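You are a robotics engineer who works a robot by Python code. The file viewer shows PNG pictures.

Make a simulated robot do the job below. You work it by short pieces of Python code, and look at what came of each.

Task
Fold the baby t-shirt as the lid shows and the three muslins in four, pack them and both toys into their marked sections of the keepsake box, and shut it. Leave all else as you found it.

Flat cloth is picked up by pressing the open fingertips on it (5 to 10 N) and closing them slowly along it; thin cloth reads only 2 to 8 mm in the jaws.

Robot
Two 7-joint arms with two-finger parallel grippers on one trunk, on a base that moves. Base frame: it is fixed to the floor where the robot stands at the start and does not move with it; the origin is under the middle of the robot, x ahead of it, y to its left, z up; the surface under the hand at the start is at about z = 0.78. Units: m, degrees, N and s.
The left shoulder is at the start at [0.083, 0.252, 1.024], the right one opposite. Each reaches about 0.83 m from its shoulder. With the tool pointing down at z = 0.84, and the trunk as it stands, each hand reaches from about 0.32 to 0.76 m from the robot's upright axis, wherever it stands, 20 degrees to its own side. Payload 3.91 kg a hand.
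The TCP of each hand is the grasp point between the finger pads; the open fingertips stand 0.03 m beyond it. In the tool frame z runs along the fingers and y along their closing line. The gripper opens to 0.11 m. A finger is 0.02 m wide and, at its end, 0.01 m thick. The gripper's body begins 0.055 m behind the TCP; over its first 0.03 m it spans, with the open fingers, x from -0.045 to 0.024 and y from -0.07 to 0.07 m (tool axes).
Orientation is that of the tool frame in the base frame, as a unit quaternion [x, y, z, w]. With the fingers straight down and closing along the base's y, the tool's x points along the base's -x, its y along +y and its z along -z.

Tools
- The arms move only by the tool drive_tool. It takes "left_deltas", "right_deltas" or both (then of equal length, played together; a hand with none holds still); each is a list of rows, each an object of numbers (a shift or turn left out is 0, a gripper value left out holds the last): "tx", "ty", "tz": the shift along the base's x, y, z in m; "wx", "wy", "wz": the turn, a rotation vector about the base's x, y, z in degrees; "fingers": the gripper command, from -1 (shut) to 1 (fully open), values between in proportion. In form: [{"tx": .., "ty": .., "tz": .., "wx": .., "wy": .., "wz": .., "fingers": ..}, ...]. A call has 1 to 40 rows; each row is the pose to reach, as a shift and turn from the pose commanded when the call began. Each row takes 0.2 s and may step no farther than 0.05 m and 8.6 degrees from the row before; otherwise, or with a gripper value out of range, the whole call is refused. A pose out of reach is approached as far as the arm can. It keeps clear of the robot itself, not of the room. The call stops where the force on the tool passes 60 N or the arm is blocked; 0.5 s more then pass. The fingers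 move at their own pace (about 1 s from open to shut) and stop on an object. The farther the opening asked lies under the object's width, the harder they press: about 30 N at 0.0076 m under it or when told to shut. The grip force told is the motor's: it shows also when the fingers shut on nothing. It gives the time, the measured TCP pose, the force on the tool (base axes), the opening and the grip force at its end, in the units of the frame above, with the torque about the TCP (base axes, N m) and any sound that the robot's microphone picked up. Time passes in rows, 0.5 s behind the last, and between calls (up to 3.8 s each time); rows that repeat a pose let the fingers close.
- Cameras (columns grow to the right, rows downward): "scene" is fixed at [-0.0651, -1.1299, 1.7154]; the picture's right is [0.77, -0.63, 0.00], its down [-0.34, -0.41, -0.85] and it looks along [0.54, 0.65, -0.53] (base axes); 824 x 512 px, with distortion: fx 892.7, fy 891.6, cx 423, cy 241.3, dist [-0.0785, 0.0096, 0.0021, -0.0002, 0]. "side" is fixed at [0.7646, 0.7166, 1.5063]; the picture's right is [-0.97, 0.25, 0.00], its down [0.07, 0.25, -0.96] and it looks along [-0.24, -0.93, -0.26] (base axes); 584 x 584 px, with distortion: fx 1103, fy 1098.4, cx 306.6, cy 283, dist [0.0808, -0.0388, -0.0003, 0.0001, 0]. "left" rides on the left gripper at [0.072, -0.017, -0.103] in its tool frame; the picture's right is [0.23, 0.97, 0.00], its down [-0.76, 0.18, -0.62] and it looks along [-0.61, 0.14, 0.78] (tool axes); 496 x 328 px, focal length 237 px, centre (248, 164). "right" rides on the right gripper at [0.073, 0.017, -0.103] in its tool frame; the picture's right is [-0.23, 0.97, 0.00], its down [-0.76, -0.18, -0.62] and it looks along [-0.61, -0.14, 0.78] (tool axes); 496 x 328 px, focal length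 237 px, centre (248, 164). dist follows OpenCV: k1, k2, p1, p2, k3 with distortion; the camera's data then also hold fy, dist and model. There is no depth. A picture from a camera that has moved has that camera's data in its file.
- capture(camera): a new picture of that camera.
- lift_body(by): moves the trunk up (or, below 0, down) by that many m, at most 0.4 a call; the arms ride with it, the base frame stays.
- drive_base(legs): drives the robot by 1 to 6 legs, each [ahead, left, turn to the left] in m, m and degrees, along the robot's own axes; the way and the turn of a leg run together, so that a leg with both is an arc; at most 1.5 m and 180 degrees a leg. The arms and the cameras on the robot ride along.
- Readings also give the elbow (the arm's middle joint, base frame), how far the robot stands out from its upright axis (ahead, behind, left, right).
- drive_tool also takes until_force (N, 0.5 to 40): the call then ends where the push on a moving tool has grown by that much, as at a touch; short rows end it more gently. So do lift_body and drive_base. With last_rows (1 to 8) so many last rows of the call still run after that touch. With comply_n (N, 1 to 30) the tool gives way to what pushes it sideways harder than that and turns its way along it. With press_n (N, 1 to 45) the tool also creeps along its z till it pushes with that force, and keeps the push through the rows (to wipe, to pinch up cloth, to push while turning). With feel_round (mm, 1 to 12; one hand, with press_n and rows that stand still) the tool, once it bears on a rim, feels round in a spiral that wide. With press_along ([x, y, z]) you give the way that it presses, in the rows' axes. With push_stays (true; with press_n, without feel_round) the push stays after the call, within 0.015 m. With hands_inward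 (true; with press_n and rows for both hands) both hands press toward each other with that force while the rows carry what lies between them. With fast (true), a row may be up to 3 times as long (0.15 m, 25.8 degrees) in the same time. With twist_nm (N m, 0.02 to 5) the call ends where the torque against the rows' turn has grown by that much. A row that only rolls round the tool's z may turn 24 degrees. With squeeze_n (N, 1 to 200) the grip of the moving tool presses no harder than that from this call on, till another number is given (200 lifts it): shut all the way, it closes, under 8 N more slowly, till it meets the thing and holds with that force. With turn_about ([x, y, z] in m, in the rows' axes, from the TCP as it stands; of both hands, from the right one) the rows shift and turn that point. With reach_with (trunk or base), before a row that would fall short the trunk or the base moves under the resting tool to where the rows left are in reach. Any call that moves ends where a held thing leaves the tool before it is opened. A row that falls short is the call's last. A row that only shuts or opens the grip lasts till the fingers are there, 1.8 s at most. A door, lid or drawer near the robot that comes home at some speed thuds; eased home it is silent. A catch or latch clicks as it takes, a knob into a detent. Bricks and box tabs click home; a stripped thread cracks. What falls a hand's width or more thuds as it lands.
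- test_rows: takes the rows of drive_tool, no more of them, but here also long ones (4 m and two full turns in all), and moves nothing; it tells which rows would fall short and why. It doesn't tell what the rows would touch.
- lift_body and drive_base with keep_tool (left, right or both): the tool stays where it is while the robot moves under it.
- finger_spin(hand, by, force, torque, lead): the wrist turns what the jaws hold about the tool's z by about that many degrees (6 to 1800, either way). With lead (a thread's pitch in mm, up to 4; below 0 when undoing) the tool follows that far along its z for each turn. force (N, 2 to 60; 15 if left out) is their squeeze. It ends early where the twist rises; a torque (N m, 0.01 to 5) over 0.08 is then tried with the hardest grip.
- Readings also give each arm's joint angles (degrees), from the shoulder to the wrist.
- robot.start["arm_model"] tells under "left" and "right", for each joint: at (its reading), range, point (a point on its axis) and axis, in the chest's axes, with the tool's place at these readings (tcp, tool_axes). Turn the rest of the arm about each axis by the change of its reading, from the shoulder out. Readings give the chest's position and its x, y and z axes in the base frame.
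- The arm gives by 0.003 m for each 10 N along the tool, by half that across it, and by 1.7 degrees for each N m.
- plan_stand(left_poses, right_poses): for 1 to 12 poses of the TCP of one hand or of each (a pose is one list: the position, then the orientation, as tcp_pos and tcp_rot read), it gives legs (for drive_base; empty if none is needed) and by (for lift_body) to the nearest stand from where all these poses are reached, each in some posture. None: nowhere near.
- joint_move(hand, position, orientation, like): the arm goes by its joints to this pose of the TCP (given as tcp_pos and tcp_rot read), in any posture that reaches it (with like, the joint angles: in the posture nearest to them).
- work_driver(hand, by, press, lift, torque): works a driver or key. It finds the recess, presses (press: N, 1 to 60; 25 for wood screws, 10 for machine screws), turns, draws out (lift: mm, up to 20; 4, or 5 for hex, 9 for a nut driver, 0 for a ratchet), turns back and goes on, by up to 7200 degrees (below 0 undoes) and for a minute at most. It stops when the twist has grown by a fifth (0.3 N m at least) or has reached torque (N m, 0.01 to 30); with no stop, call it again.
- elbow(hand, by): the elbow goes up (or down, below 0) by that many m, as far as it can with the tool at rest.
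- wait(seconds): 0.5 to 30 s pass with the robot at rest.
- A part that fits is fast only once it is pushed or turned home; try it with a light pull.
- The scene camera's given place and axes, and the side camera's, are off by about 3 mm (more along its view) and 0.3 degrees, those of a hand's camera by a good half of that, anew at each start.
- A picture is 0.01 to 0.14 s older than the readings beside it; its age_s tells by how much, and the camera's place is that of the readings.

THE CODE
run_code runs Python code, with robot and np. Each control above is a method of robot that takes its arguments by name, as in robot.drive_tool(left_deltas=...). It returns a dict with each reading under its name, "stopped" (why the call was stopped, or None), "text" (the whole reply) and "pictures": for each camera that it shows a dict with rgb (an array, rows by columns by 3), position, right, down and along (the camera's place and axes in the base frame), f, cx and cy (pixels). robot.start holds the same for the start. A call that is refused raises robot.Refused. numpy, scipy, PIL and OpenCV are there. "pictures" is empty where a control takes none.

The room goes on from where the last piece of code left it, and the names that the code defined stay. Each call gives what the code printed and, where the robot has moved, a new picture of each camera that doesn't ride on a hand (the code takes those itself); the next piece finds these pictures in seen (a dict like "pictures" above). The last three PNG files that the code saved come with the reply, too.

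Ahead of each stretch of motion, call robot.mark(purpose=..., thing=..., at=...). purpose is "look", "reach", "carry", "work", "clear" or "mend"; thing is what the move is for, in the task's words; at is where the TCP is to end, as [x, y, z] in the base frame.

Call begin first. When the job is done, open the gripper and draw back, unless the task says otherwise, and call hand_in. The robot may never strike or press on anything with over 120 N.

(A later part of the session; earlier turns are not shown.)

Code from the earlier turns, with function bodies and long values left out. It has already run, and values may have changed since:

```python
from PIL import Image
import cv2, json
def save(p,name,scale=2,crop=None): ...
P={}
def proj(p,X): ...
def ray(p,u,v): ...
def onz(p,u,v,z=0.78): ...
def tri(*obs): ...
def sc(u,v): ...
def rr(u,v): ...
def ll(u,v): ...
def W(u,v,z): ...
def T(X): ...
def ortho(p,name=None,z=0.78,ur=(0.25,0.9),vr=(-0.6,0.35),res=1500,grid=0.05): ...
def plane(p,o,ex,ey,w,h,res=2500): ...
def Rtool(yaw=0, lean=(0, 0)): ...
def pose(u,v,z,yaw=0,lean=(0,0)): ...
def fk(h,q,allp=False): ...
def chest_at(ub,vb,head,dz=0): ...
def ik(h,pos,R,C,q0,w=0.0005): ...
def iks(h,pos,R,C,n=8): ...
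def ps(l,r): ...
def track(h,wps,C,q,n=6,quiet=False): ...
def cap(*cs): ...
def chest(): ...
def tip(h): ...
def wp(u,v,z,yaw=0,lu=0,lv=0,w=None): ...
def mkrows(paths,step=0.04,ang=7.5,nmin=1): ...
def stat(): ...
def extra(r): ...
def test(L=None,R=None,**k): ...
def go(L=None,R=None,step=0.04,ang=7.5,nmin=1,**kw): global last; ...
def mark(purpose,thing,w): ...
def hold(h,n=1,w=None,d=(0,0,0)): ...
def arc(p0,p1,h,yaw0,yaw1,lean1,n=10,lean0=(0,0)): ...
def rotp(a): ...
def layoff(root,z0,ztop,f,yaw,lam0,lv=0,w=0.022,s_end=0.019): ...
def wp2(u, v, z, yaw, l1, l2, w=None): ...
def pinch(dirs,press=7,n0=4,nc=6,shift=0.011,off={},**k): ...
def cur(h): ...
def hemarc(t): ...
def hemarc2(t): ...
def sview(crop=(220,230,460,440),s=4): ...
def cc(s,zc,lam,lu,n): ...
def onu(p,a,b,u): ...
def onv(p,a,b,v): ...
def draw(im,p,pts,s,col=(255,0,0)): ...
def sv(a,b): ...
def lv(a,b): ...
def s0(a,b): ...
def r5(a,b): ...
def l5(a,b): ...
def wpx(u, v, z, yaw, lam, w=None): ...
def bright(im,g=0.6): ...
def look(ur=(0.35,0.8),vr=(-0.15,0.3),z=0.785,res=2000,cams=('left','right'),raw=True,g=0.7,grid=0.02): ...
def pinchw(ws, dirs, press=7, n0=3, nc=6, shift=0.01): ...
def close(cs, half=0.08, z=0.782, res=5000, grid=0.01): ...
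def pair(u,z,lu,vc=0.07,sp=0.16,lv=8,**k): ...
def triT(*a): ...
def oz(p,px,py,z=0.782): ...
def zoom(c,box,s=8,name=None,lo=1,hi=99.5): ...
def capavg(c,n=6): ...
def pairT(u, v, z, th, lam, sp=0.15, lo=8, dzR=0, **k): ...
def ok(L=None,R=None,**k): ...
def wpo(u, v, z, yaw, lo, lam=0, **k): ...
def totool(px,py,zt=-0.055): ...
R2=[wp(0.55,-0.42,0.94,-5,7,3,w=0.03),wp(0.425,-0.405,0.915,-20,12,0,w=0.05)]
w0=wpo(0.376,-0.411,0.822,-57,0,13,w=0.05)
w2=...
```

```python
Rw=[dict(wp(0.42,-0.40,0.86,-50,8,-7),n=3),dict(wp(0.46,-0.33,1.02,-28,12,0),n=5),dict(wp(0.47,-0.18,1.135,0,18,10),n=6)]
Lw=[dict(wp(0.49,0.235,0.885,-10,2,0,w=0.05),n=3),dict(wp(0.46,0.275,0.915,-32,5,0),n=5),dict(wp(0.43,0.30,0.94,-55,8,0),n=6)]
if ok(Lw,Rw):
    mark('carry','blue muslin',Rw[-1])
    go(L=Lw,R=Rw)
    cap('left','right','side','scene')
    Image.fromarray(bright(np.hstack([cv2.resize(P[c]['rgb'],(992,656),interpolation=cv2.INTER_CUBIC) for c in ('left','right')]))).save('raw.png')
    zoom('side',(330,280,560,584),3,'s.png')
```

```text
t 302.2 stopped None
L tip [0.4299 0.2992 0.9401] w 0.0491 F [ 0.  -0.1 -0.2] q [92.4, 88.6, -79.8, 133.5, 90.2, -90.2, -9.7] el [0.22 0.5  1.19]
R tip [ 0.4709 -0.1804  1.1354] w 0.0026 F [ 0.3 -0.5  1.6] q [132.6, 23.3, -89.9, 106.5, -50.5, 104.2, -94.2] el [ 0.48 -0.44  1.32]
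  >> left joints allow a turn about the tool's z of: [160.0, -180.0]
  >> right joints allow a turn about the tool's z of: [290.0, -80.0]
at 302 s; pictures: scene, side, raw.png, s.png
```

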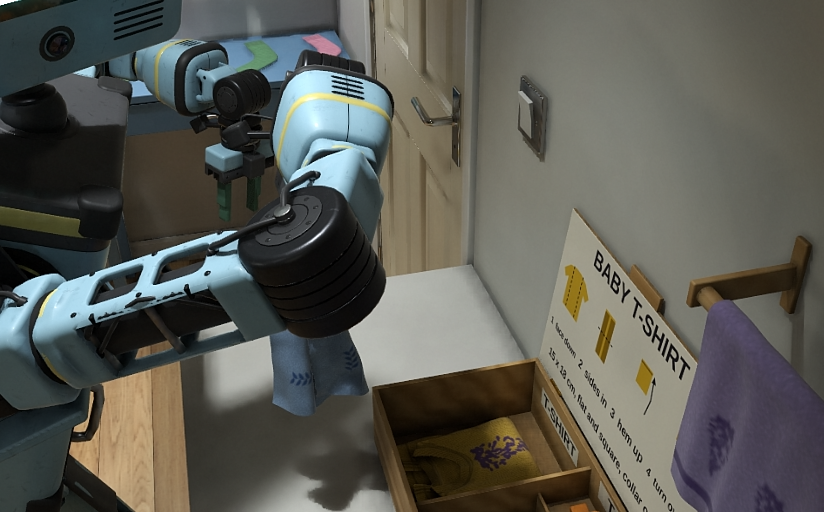

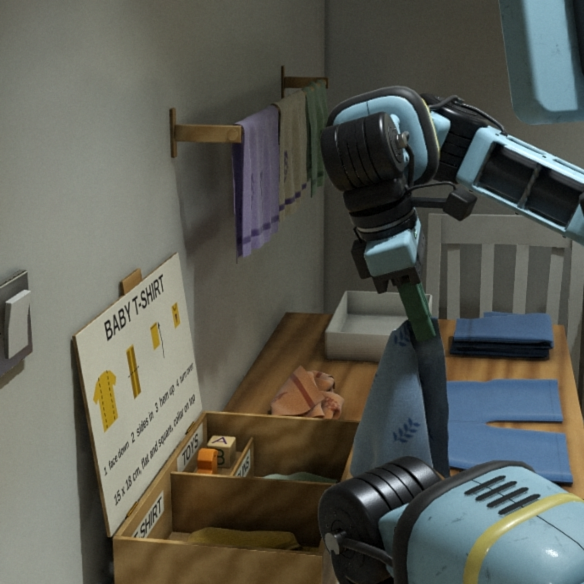

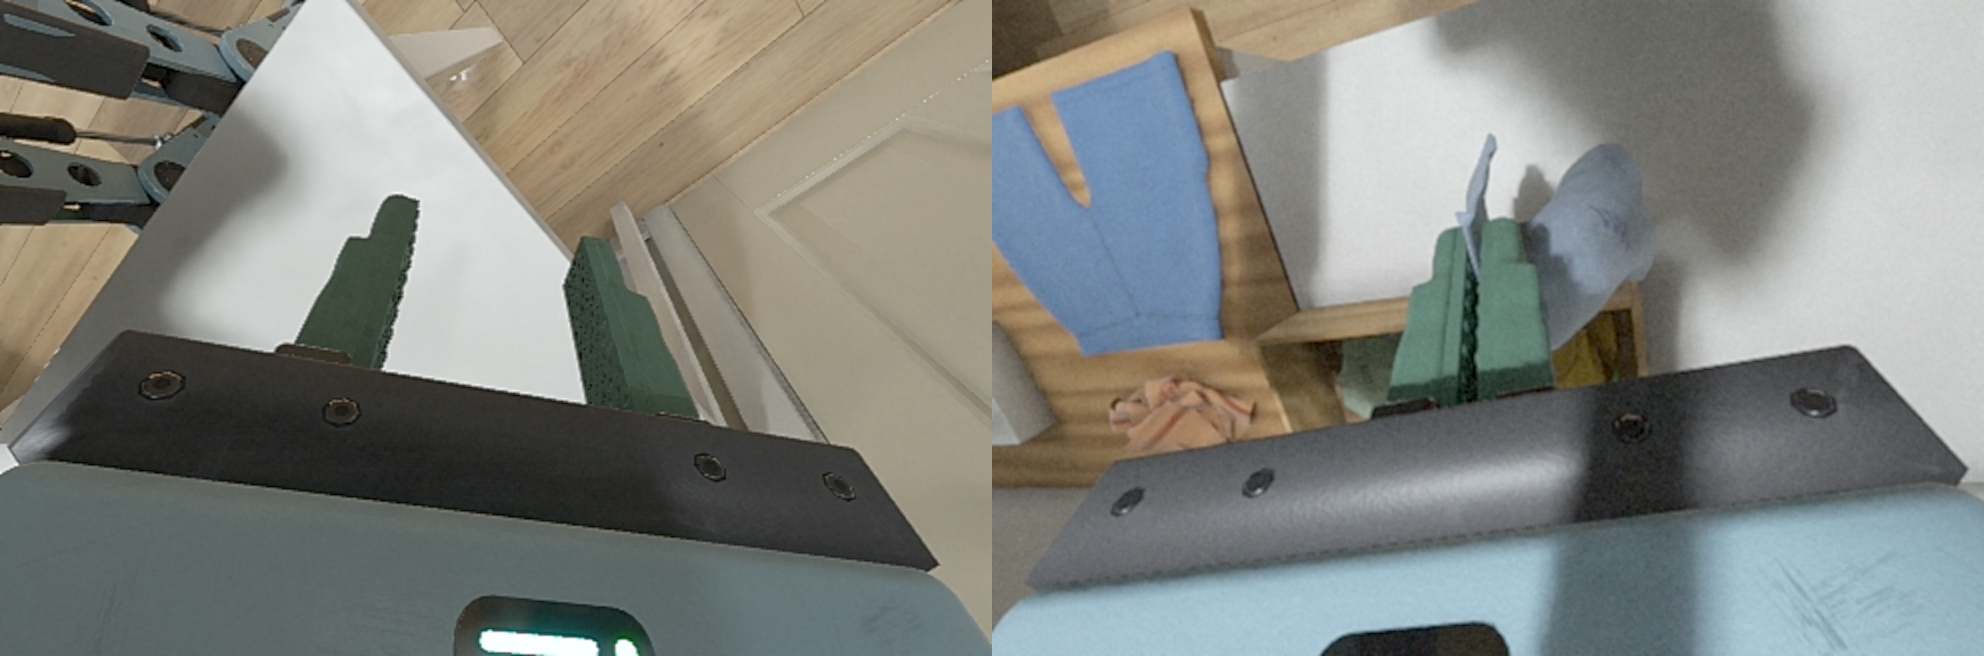

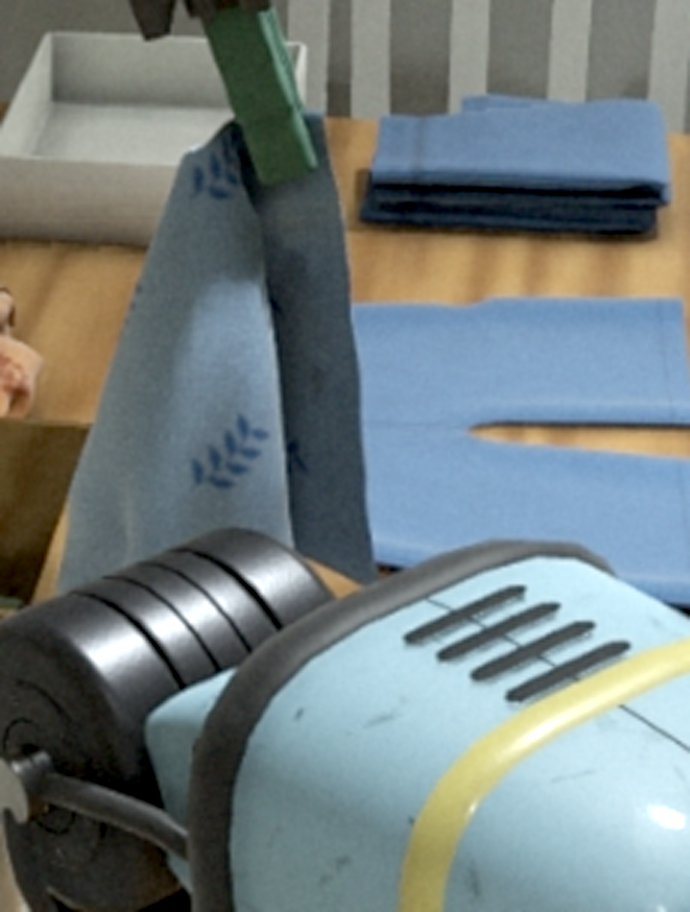

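```python
cap('scene','right','side')
zoom('scene',(240,310,400,450),7,'s.png')
zoom('right',(200,40,360,200),6,'raw.png')
zoom('side',(330,300,480,500),5,'r.png')
print(T(np.array(P['right']['position'])))
```

```text
[ 0.44196489 -0.13926568  1.2789    ]
at 306 s; pictures: s.png, raw.png, r.png
```

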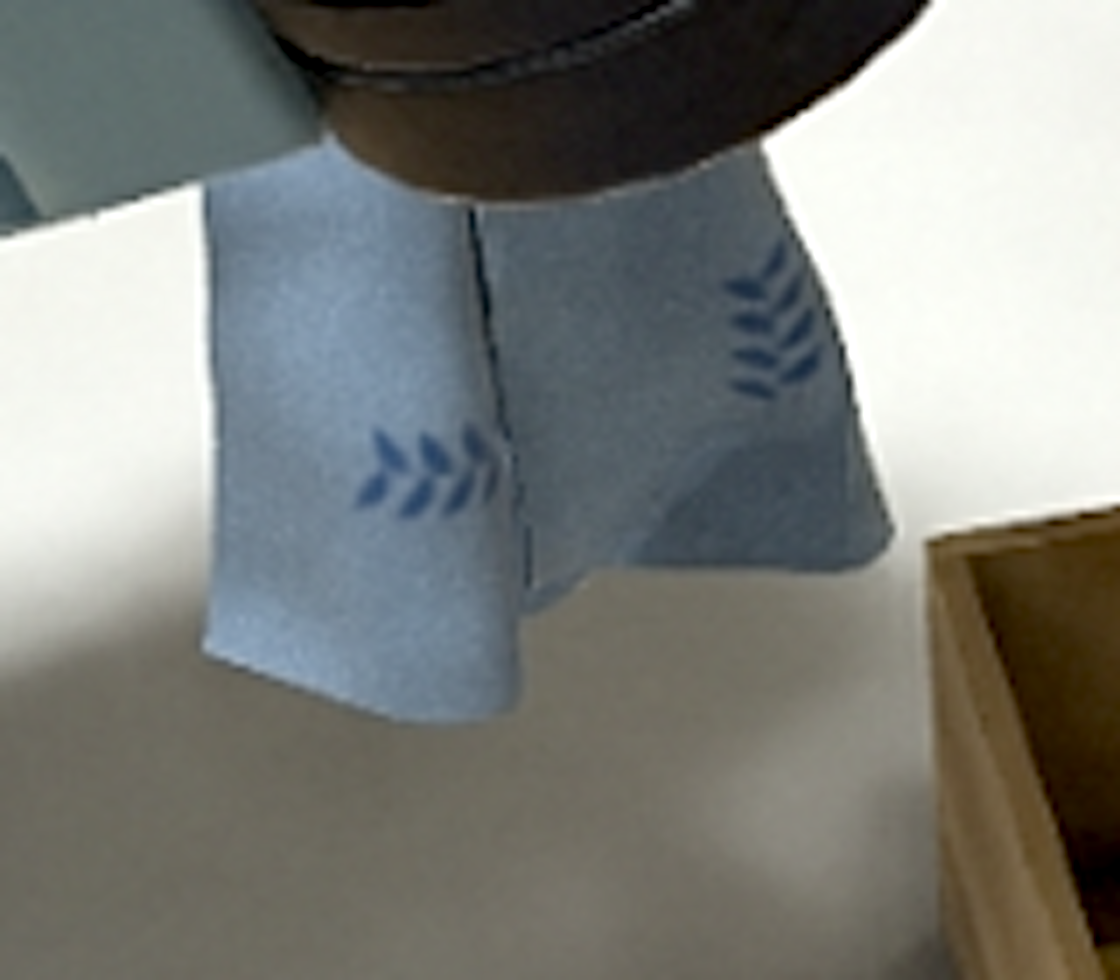

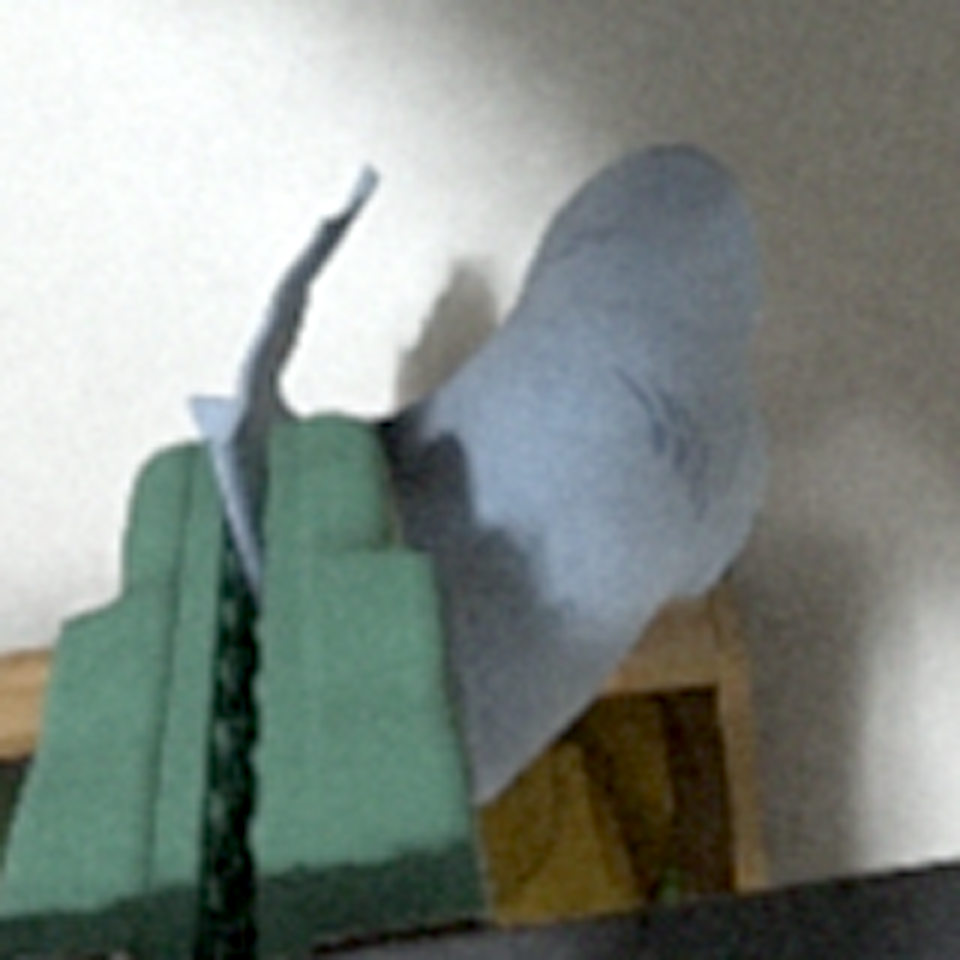

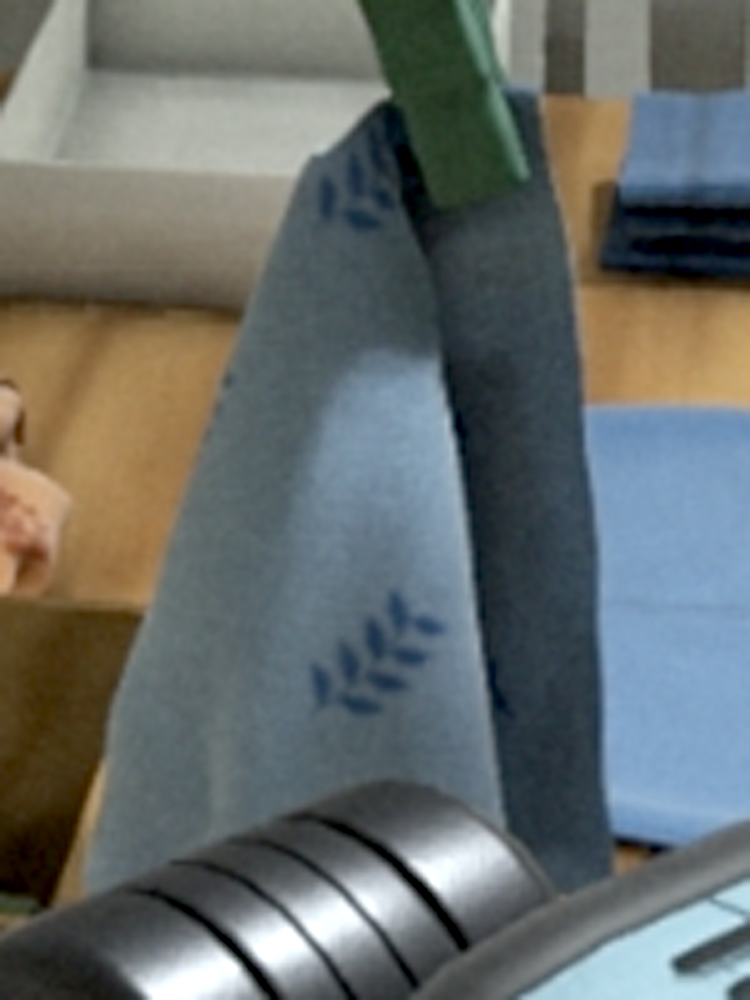

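```python
s,r,sd=P['scene'],P['right'],P['side']
print('B4',triT((s,240+205/7,310+650/7),(r,262,68)))
print('leaf a',[np.round(T(np.array(onv(s,240+430/7,310+475/7,v))),3) for v in ()])
def rayT(p,px,py):
    x=ray(p,px,py);o,d=(x if isinstance(x,tuple) else (np.array(p['position']),x));return T(o),T(o+d)-T(o)
def atv(p,px,py,v): o,d=rayT(p,px,py);return np.round(o+d*(v-o[1])/d[1],3)
def atz(p,px,py,z): o,d=rayT(p,px,py);return np.round(o+d*(z-o[2])/d[2],3)
for nm,(x,y) in dict(valley=(520,700),B2=(885,555),notch=(600,567),leafb=(775,320)).items(): print(nm,[atv(s,240+x/7,310+y/7,v) for v in (-0.22,-0.18,-0.14,-0.10)])
for nm,(x,y) in dict(blobtop=(680,148),blobR=(765,450),far=(480,800),leaf=(680,440)).items(): print(nm,[atz(r,200+x/6,40+y/6,z) for z in (1.0,0.93,0.86,0.82)])
for nm,(x,y) in dict(leaf=(375,655),mount=(500,820),faredge=(88,880)).items(): print(nm,[atv(sd,330+x/5,300+y/5,v) for v in (-0.18,-0.14,-0.10)])
print(triT((sd,405,431),(r,313,113)))
```

```text
B4 (array([ 0.4362, -0.1992,  0.9513]), [0.0011, 0.0011])
leaf a []
valley [array([ 0.49 , -0.22 ,  0.946]), array([ 0.494, -0.18 ,  0.909]), array([ 0.497, -0.14 ,  0.872]), array([ 0.501, -0.1  ,  0.835])]
B2 [array([ 0.557, -0.22 ,  0.966]), array([ 0.564, -0.18 ,  0.93 ]), array([ 0.571, -0.14 ,  0.894]), array([ 0.577, -0.1  ,  0.857])]
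notch [array([ 0.507, -0.22 ,  0.974]), array([ 0.511, -0.18 ,  0.938]), array([ 0.515, -0.14 ,  0.903]), array([ 0.519, -0.1  ,  0.867])]
leafb [array([ 0.54 , -0.22 ,  1.023]), array([ 0.546, -0.18 ,  0.99 ]), array([ 0.552, -0.14 ,  0.957]), array([ 0.558, -0.1  ,  0.923])]
blobtop [array([ 0.443, -0.136,  1.   ]), array([ 0.443, -0.135,  0.93 ]), array([ 0.444, -0.134,  0.86 ]), array([ 0.444, -0.134,  0.82 ])]
blobR [array([ 0.498, -0.125,  1.   ]), array([ 0.512, -0.122,  0.93 ]), array([ 0.526, -0.118,  0.86 ]), array([ 0.534, -0.116,  0.82 ])]
far [array([ 0.565, -0.188,  1.   ]), array([ 0.596, -0.2  ,  0.93 ]), array([ 0.626, -0.213,  0.86 ]), array([ 0.644, -0.22 ,  0.82 ])]
leaf [array([ 0.494, -0.14 ,  1.   ]), array([ 0.507, -0.141,  0.93 ]), array([ 0.52 , -0.141,  0.86 ]), array([ 0.528, -0.141,  0.82 ])]
leaf [array([ 0.488, -0.18 ,  1.02 ]), array([ 0.484, -0.14 ,  1.037]), array([ 0.481, -0.1  ,  1.054])]
mount [array([ 0.459, -0.18 ,  0.982]), array([ 0.456, -0.14 ,  1.   ]), array([ 0.454, -0.1  ,  1.018])]
faredge [array([ 0.552, -0.18 ,  0.959]), array([ 0.547, -0.14 ,  0.978]), array([ 0.541, -0.1  ,  0.997])]
(array([ 0.4856, -0.1405,  1.0366]), [0.0012, 0.0012])
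at 306 s; pictures: none, as the robot has not moved
```

```python
def wpl(u,v,z,yaw,k=1,**kw):
    return wpo(u,v,z,yaw,10*k,18*k,**kw)
Rw=[wpl(0.49,-0.03,1.125,-40,n=6),wpl(0.52,0.13,1.09,-80,n=7)]
lay=[wpl(0.495,0.07,1.03,-80,1,n=3),wpl(0.475,0.01,0.965,-76,0.9,n=3),wpl(0.455,-0.05,0.895,-55,0.7,n=3),wpl(0.44,-0.10,0.835,-28,0.4,n=4),wpl(0.432,-0.125,0.805,-5,0.1,n=3)]
if ok(R=Rw+lay):
    mark('carry','blue muslin',lay[-1])
    go(R=Rw)
    cap('left','right','side','scene')
    Image.fromarray(bright(np.hstack([cv2.resize(P[c]['rgb'],(992,656),interpolation=cv2.INTER_CUBIC) for c in ('left','right')]))).save('raw.png')
```

```text
30 rows: right hand would fall short: row 13 (row 13: the arm would meet the robot's body; short by 0.023 m and 6.0 degrees; another posture of the arm reaches the last pose; with reach_with the robot looks for a place from which the rows are in reach)
at 307 s; pictures: scene, side
```

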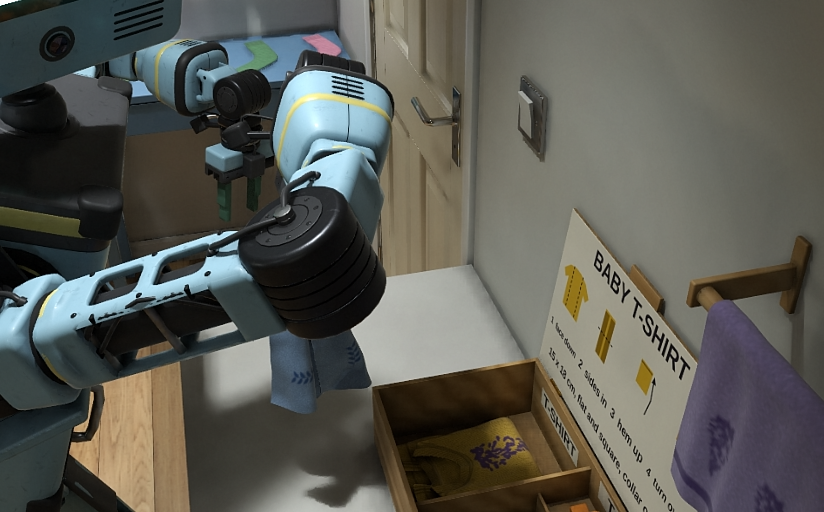

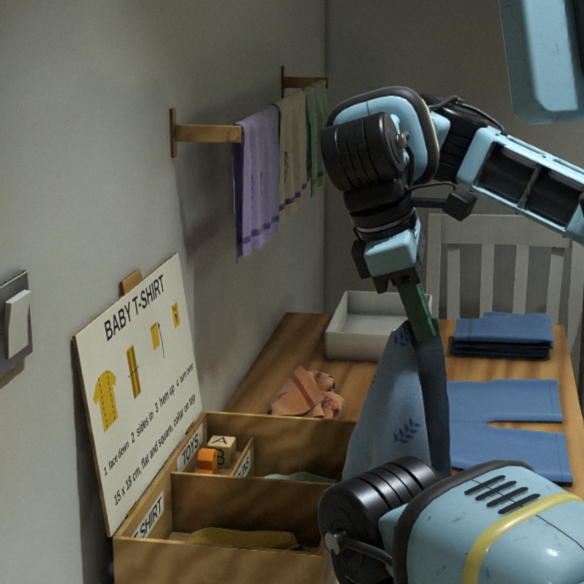

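```python
Rw=[wpl(0.50,-0.045,1.125,-40,n=6),wpl(0.535,0.095,1.09,-80,n=7)]
lay=[wpl(0.51,0.04,1.03,-80,1,n=3),wpl(0.485,-0.015,0.965,-76,0.9,n=3),wpl(0.462,-0.07,0.895,-55,0.7,n=3),wpl(0.445,-0.115,0.835,-28,0.4,n=4),wpl(0.436,-0.14,0.805,-5,0.1,n=3)]
if ok(R=Rw+lay):
    mark('carry','blue muslin',lay[-1])
    go(R=Rw)
    cap('left','right','side','scene')
    Image.fromarray(bright(np.hstack([cv2.resize(P[c]['rgb'],(992,656),interpolation=cv2.INTER_CUBIC) for c in ('left','right')]))).save('raw.png')
```

```text
t 310.1 stopped None
L tip [0.4301 0.2998 0.9399] w 0.0491 F [0.  0.4 0.1] q [92.4, 88.6, -79.8, 133.5, 90.1, -90.1, -9.6] el [0.22 0.5  1.19]
R tip [0.5351 0.0957 1.0902] w 0.0026 F [-0.5 -1.1  0.3] q [133.6, -9.6, -102.3, 70.5, -45.4, 71.4, -27.8] el [ 0.48 -0.26  1.32]
  >> right joints allow a turn about the tool's z of: [30.0, -150.0]
at 310 s; pictures: scene, side, raw.png
```

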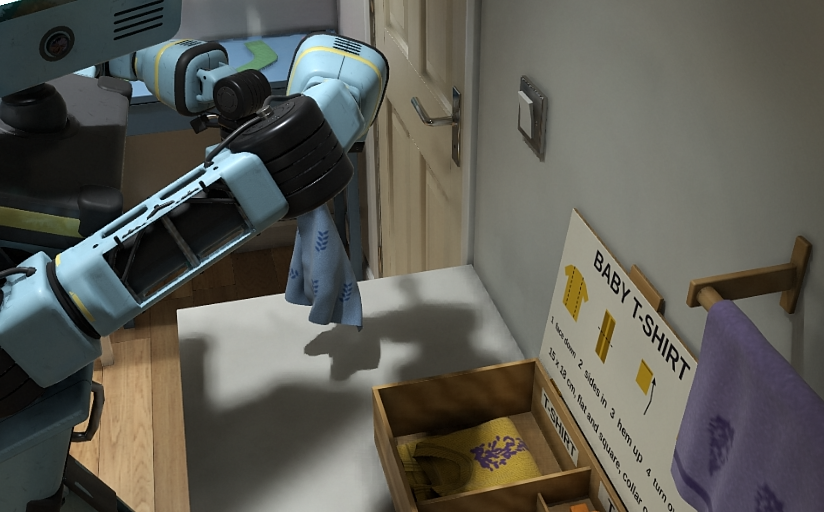

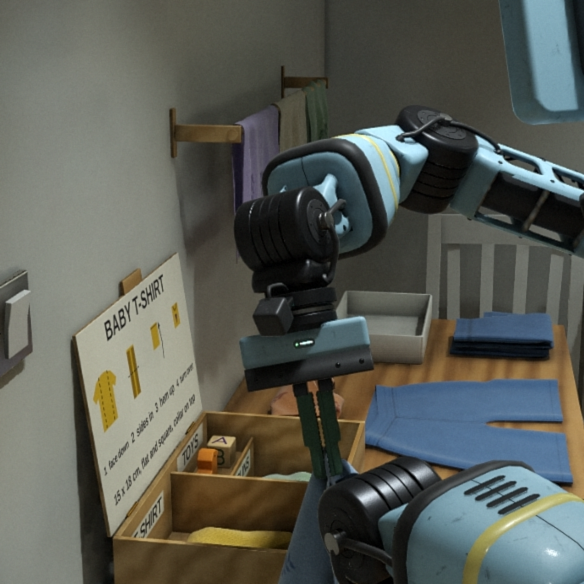

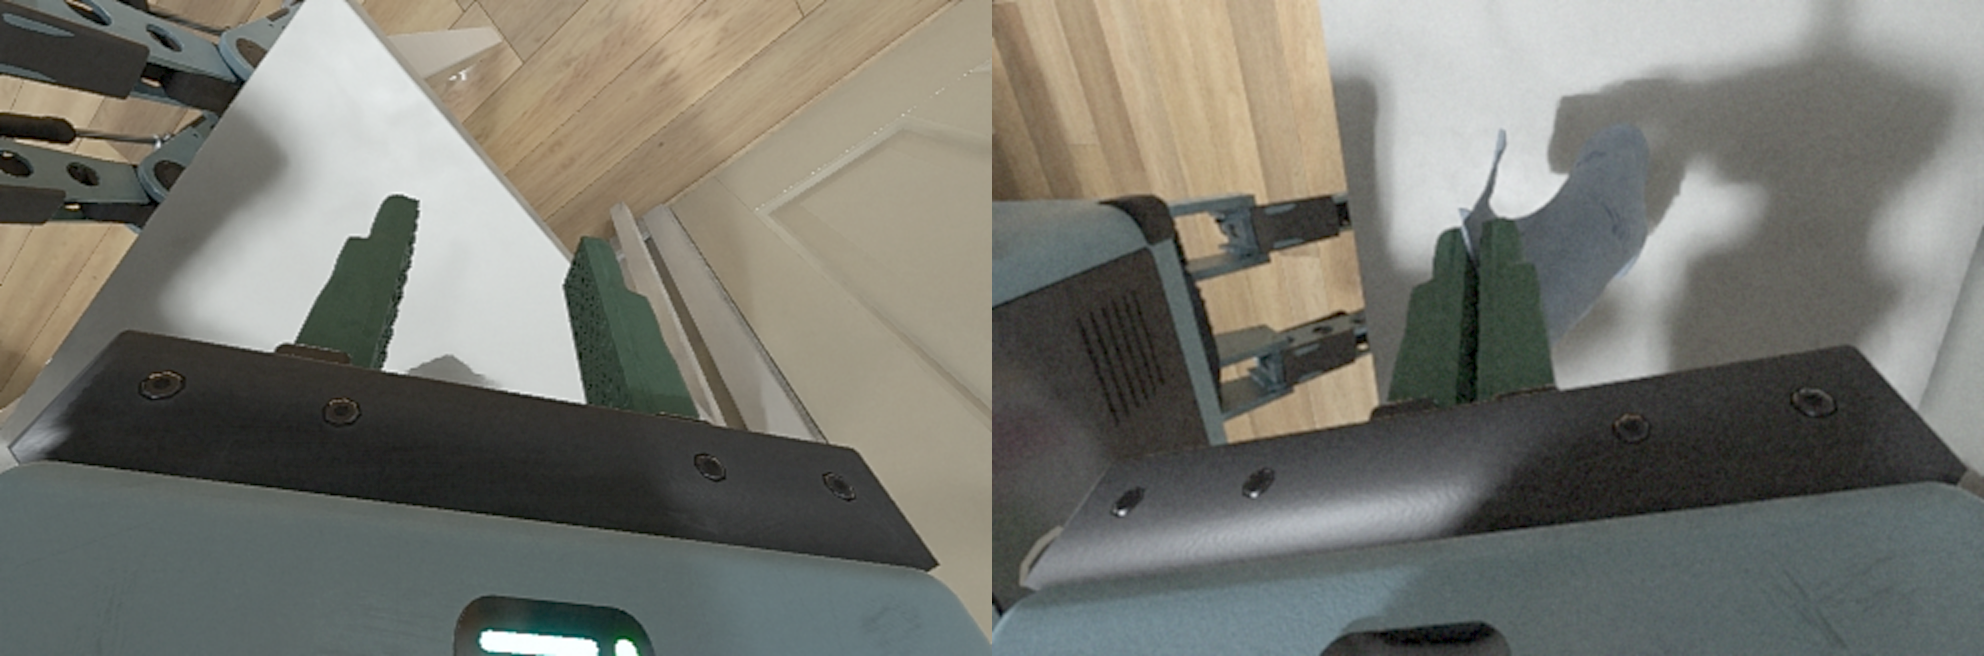

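```python
Lw=[dict(wp(0.43,0.30,0.94,-55,8,0),n=3),dict(wp(0.43,0.29,0.94,-55,8,0),n=3),dict(wp(0.435,0.255,0.93,-48,8,0),n=3),dict(wp(0.44,0.20,0.915,-38,7,0),n=4),dict(wp(0.445,0.16,0.90,-30,6,0),n=3)]
if ok(Lw,lay):
    mark('work','blue muslin',lay[-1])
    go(L=Lw,R=lay)
    look(ur=(0.34,0.68),vr=(-0.18,0.22),z=0.783,res=2400,cams=('left','right'))
    sview((180,260,440,480),4)
```

```text
t 316.9 stopped None
L tip [0.4442 0.1597 0.9   ] w 0.0491 F [-0.2  0.5  0. ] q [91.5, 62.8, -85.9, 136.8, 80.7, -89.3, 43.8] el [0.36 0.45 1.14]
R tip [ 0.4362 -0.1406  0.805 ] w 0.0026 F [ 0.1 -0.5  0.1] q [117.7, 8.3, -130.7, 120.7, -103.6, 52.9, -61.2] el [ 0.52 -0.37  1.22]
  >> left joints allow a turn about the tool's z of: [210.0, -130.0]
  >> right joints allow a turn about the tool's z of: [270.0, -110.0]
at 317 s; pictures: scene, side, raw.png, ort.png, s.png
```

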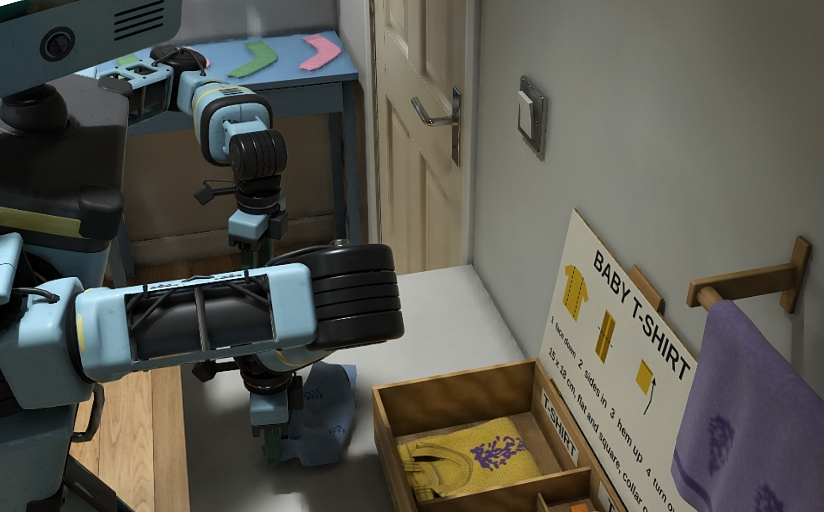

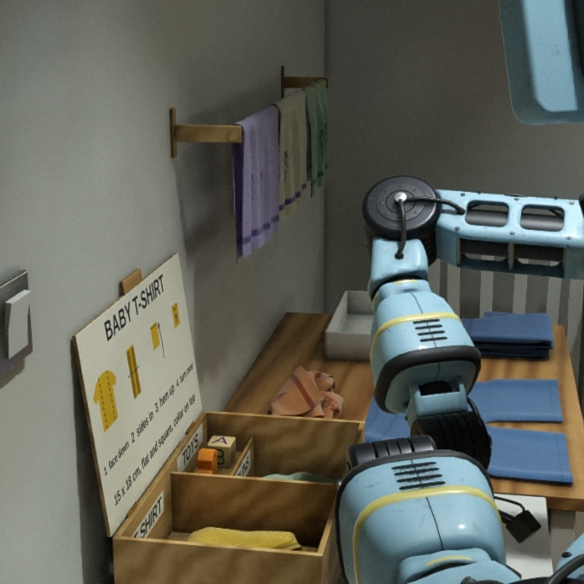

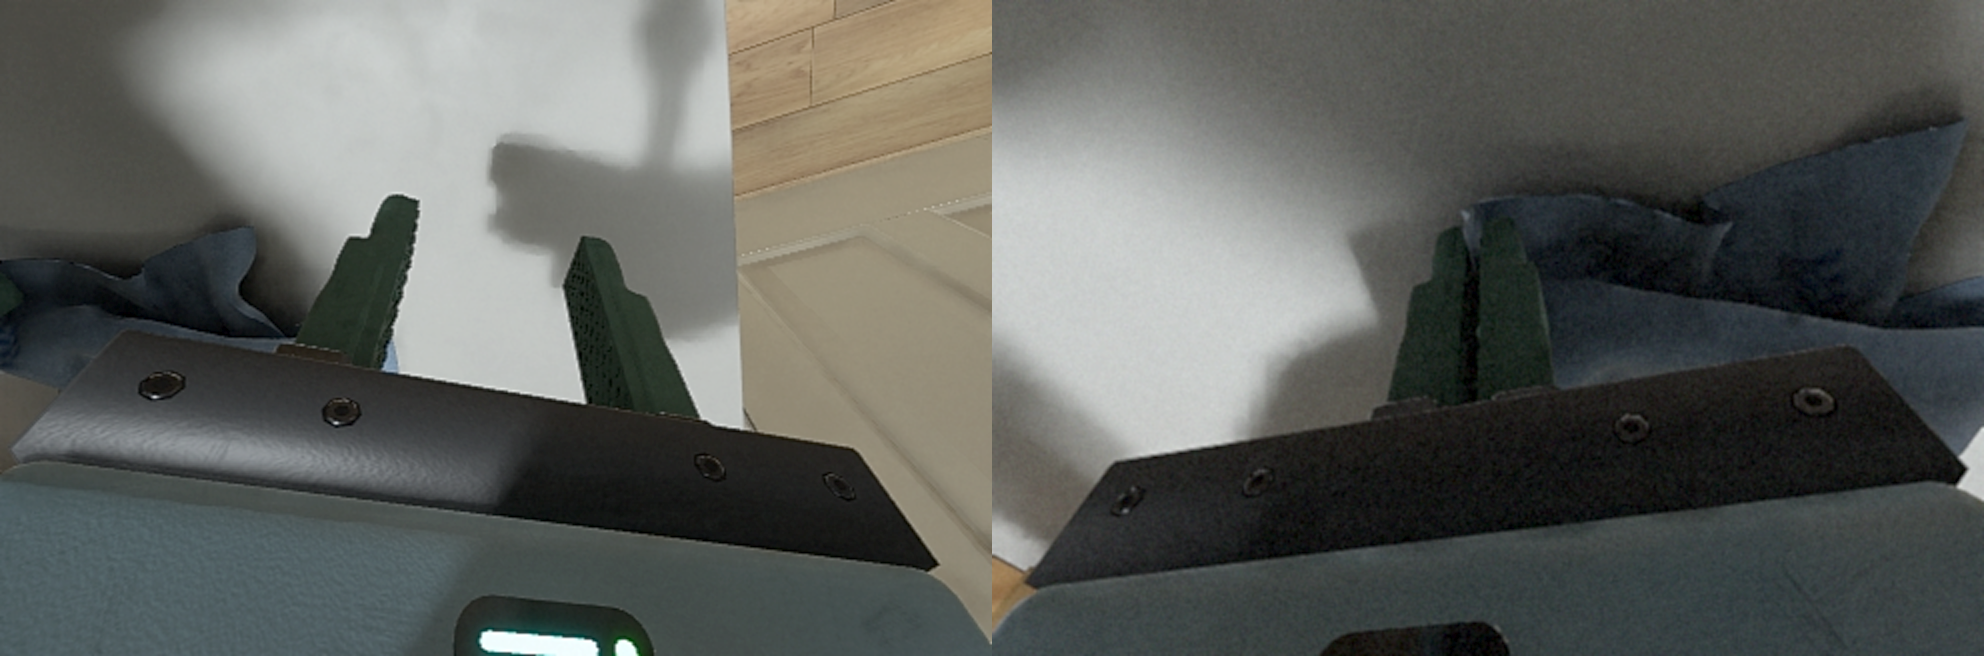

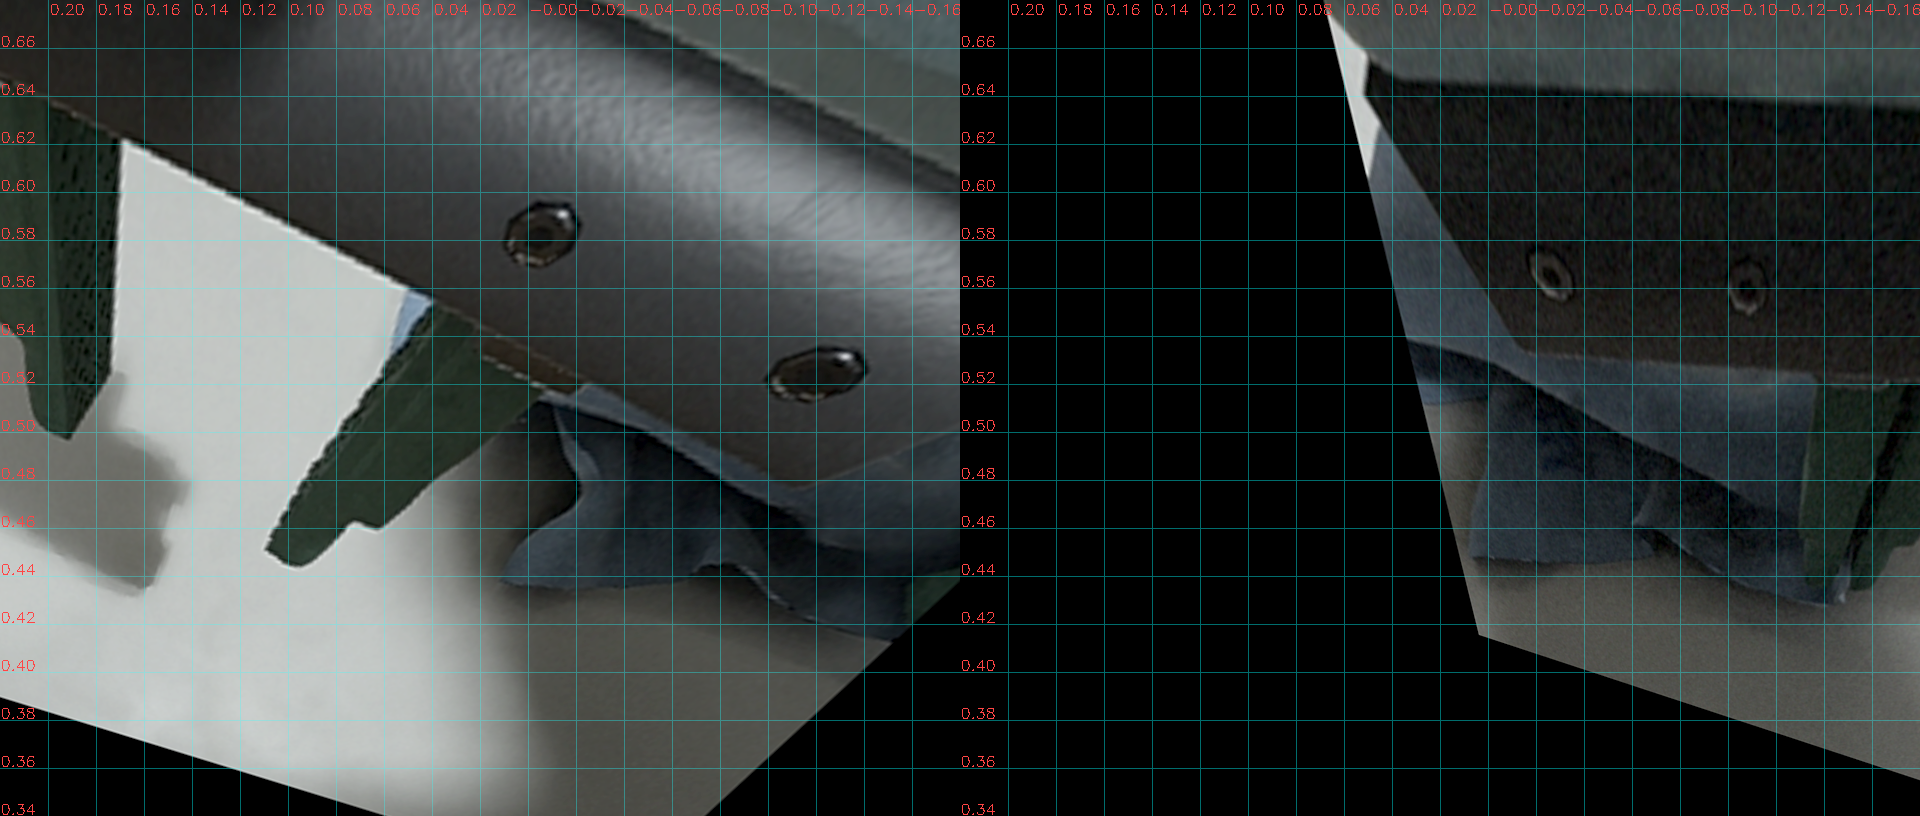

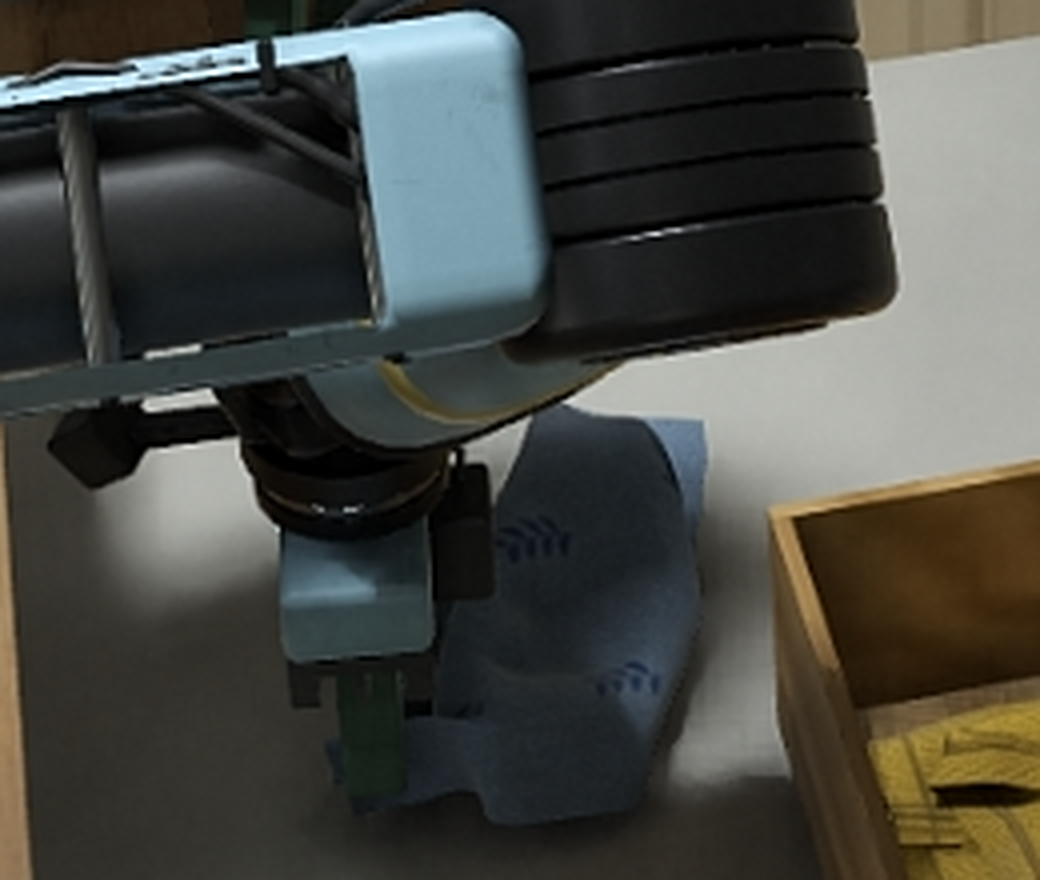

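```python
l,r=P['left'],P['right']
print('B4',triT((l,126,114.5),(r,485.5,60.5)),'kink',triT((l,72,133),(r,356,97)))
Lw=[dict(wp(0.447,0.05,0.86,-14,3,0),n=3),dict(wp(0.449,-0.016,0.828,0,0,0),n=3)]
Rw=[dict(wp(0.436,-0.143,0.805,-2,1,-9),n=3),dict(wp(0.436,-0.146,0.805,0,0,-14),n=3)]
if ok(Lw,Rw):
    mark('reach','blue muslin',wp(0.45,-0.02,0.782))
    go(L=Lw,R=Rw)
    capavg('left',2);capavg('right',3)
    Image.fromarray(bright(np.hstack([cv2.resize(P[c]['rgb'],(992,656),interpolation=cv2.INTER_CUBIC) for c in ('left','right')]),0.55)).save('raw.png')
    Image.fromarray(bright(np.hstack([ortho(P[c],z=0.782,ur=(0.39,0.55),vr=(-0.12,0.04),res=5000,grid=0.01)[:798,:798] for c in ('left','right')]),0.55)).save('ort.png')
```

```text
B4 (array([0.4437, 0.0073, 0.7816]), [0.0046, 0.0046]) kink (array([ 0.4438, -0.0686,  0.784 ]), [0.0034, 0.0034])
t 318.9 stopped None
L tip [ 0.4501 -0.0164  0.8281] w 0.0491 F [ 0.1  0.  -0.3] q [82.5, 27.8, -91.0, 124.4, 61.7, -92.2, 96.7] el [0.46 0.29 1.05]
R tip [ 0.436  -0.1455  0.8057] w 0.0026 F [-0.3 -0.4 -0.2] q [110.9, 24.5, -127.5, 127.3, -120.1, 47.6, -67.8] el [ 0.5  -0.46  1.18]
  >> left joints allow a turn about the tool's z of: [280.0, -90.0]
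  >> right joints allow a turn about the tool's z of: [300.0, -130.0]
at 319 s; pictures: scene, side, raw.png, ort.png
```

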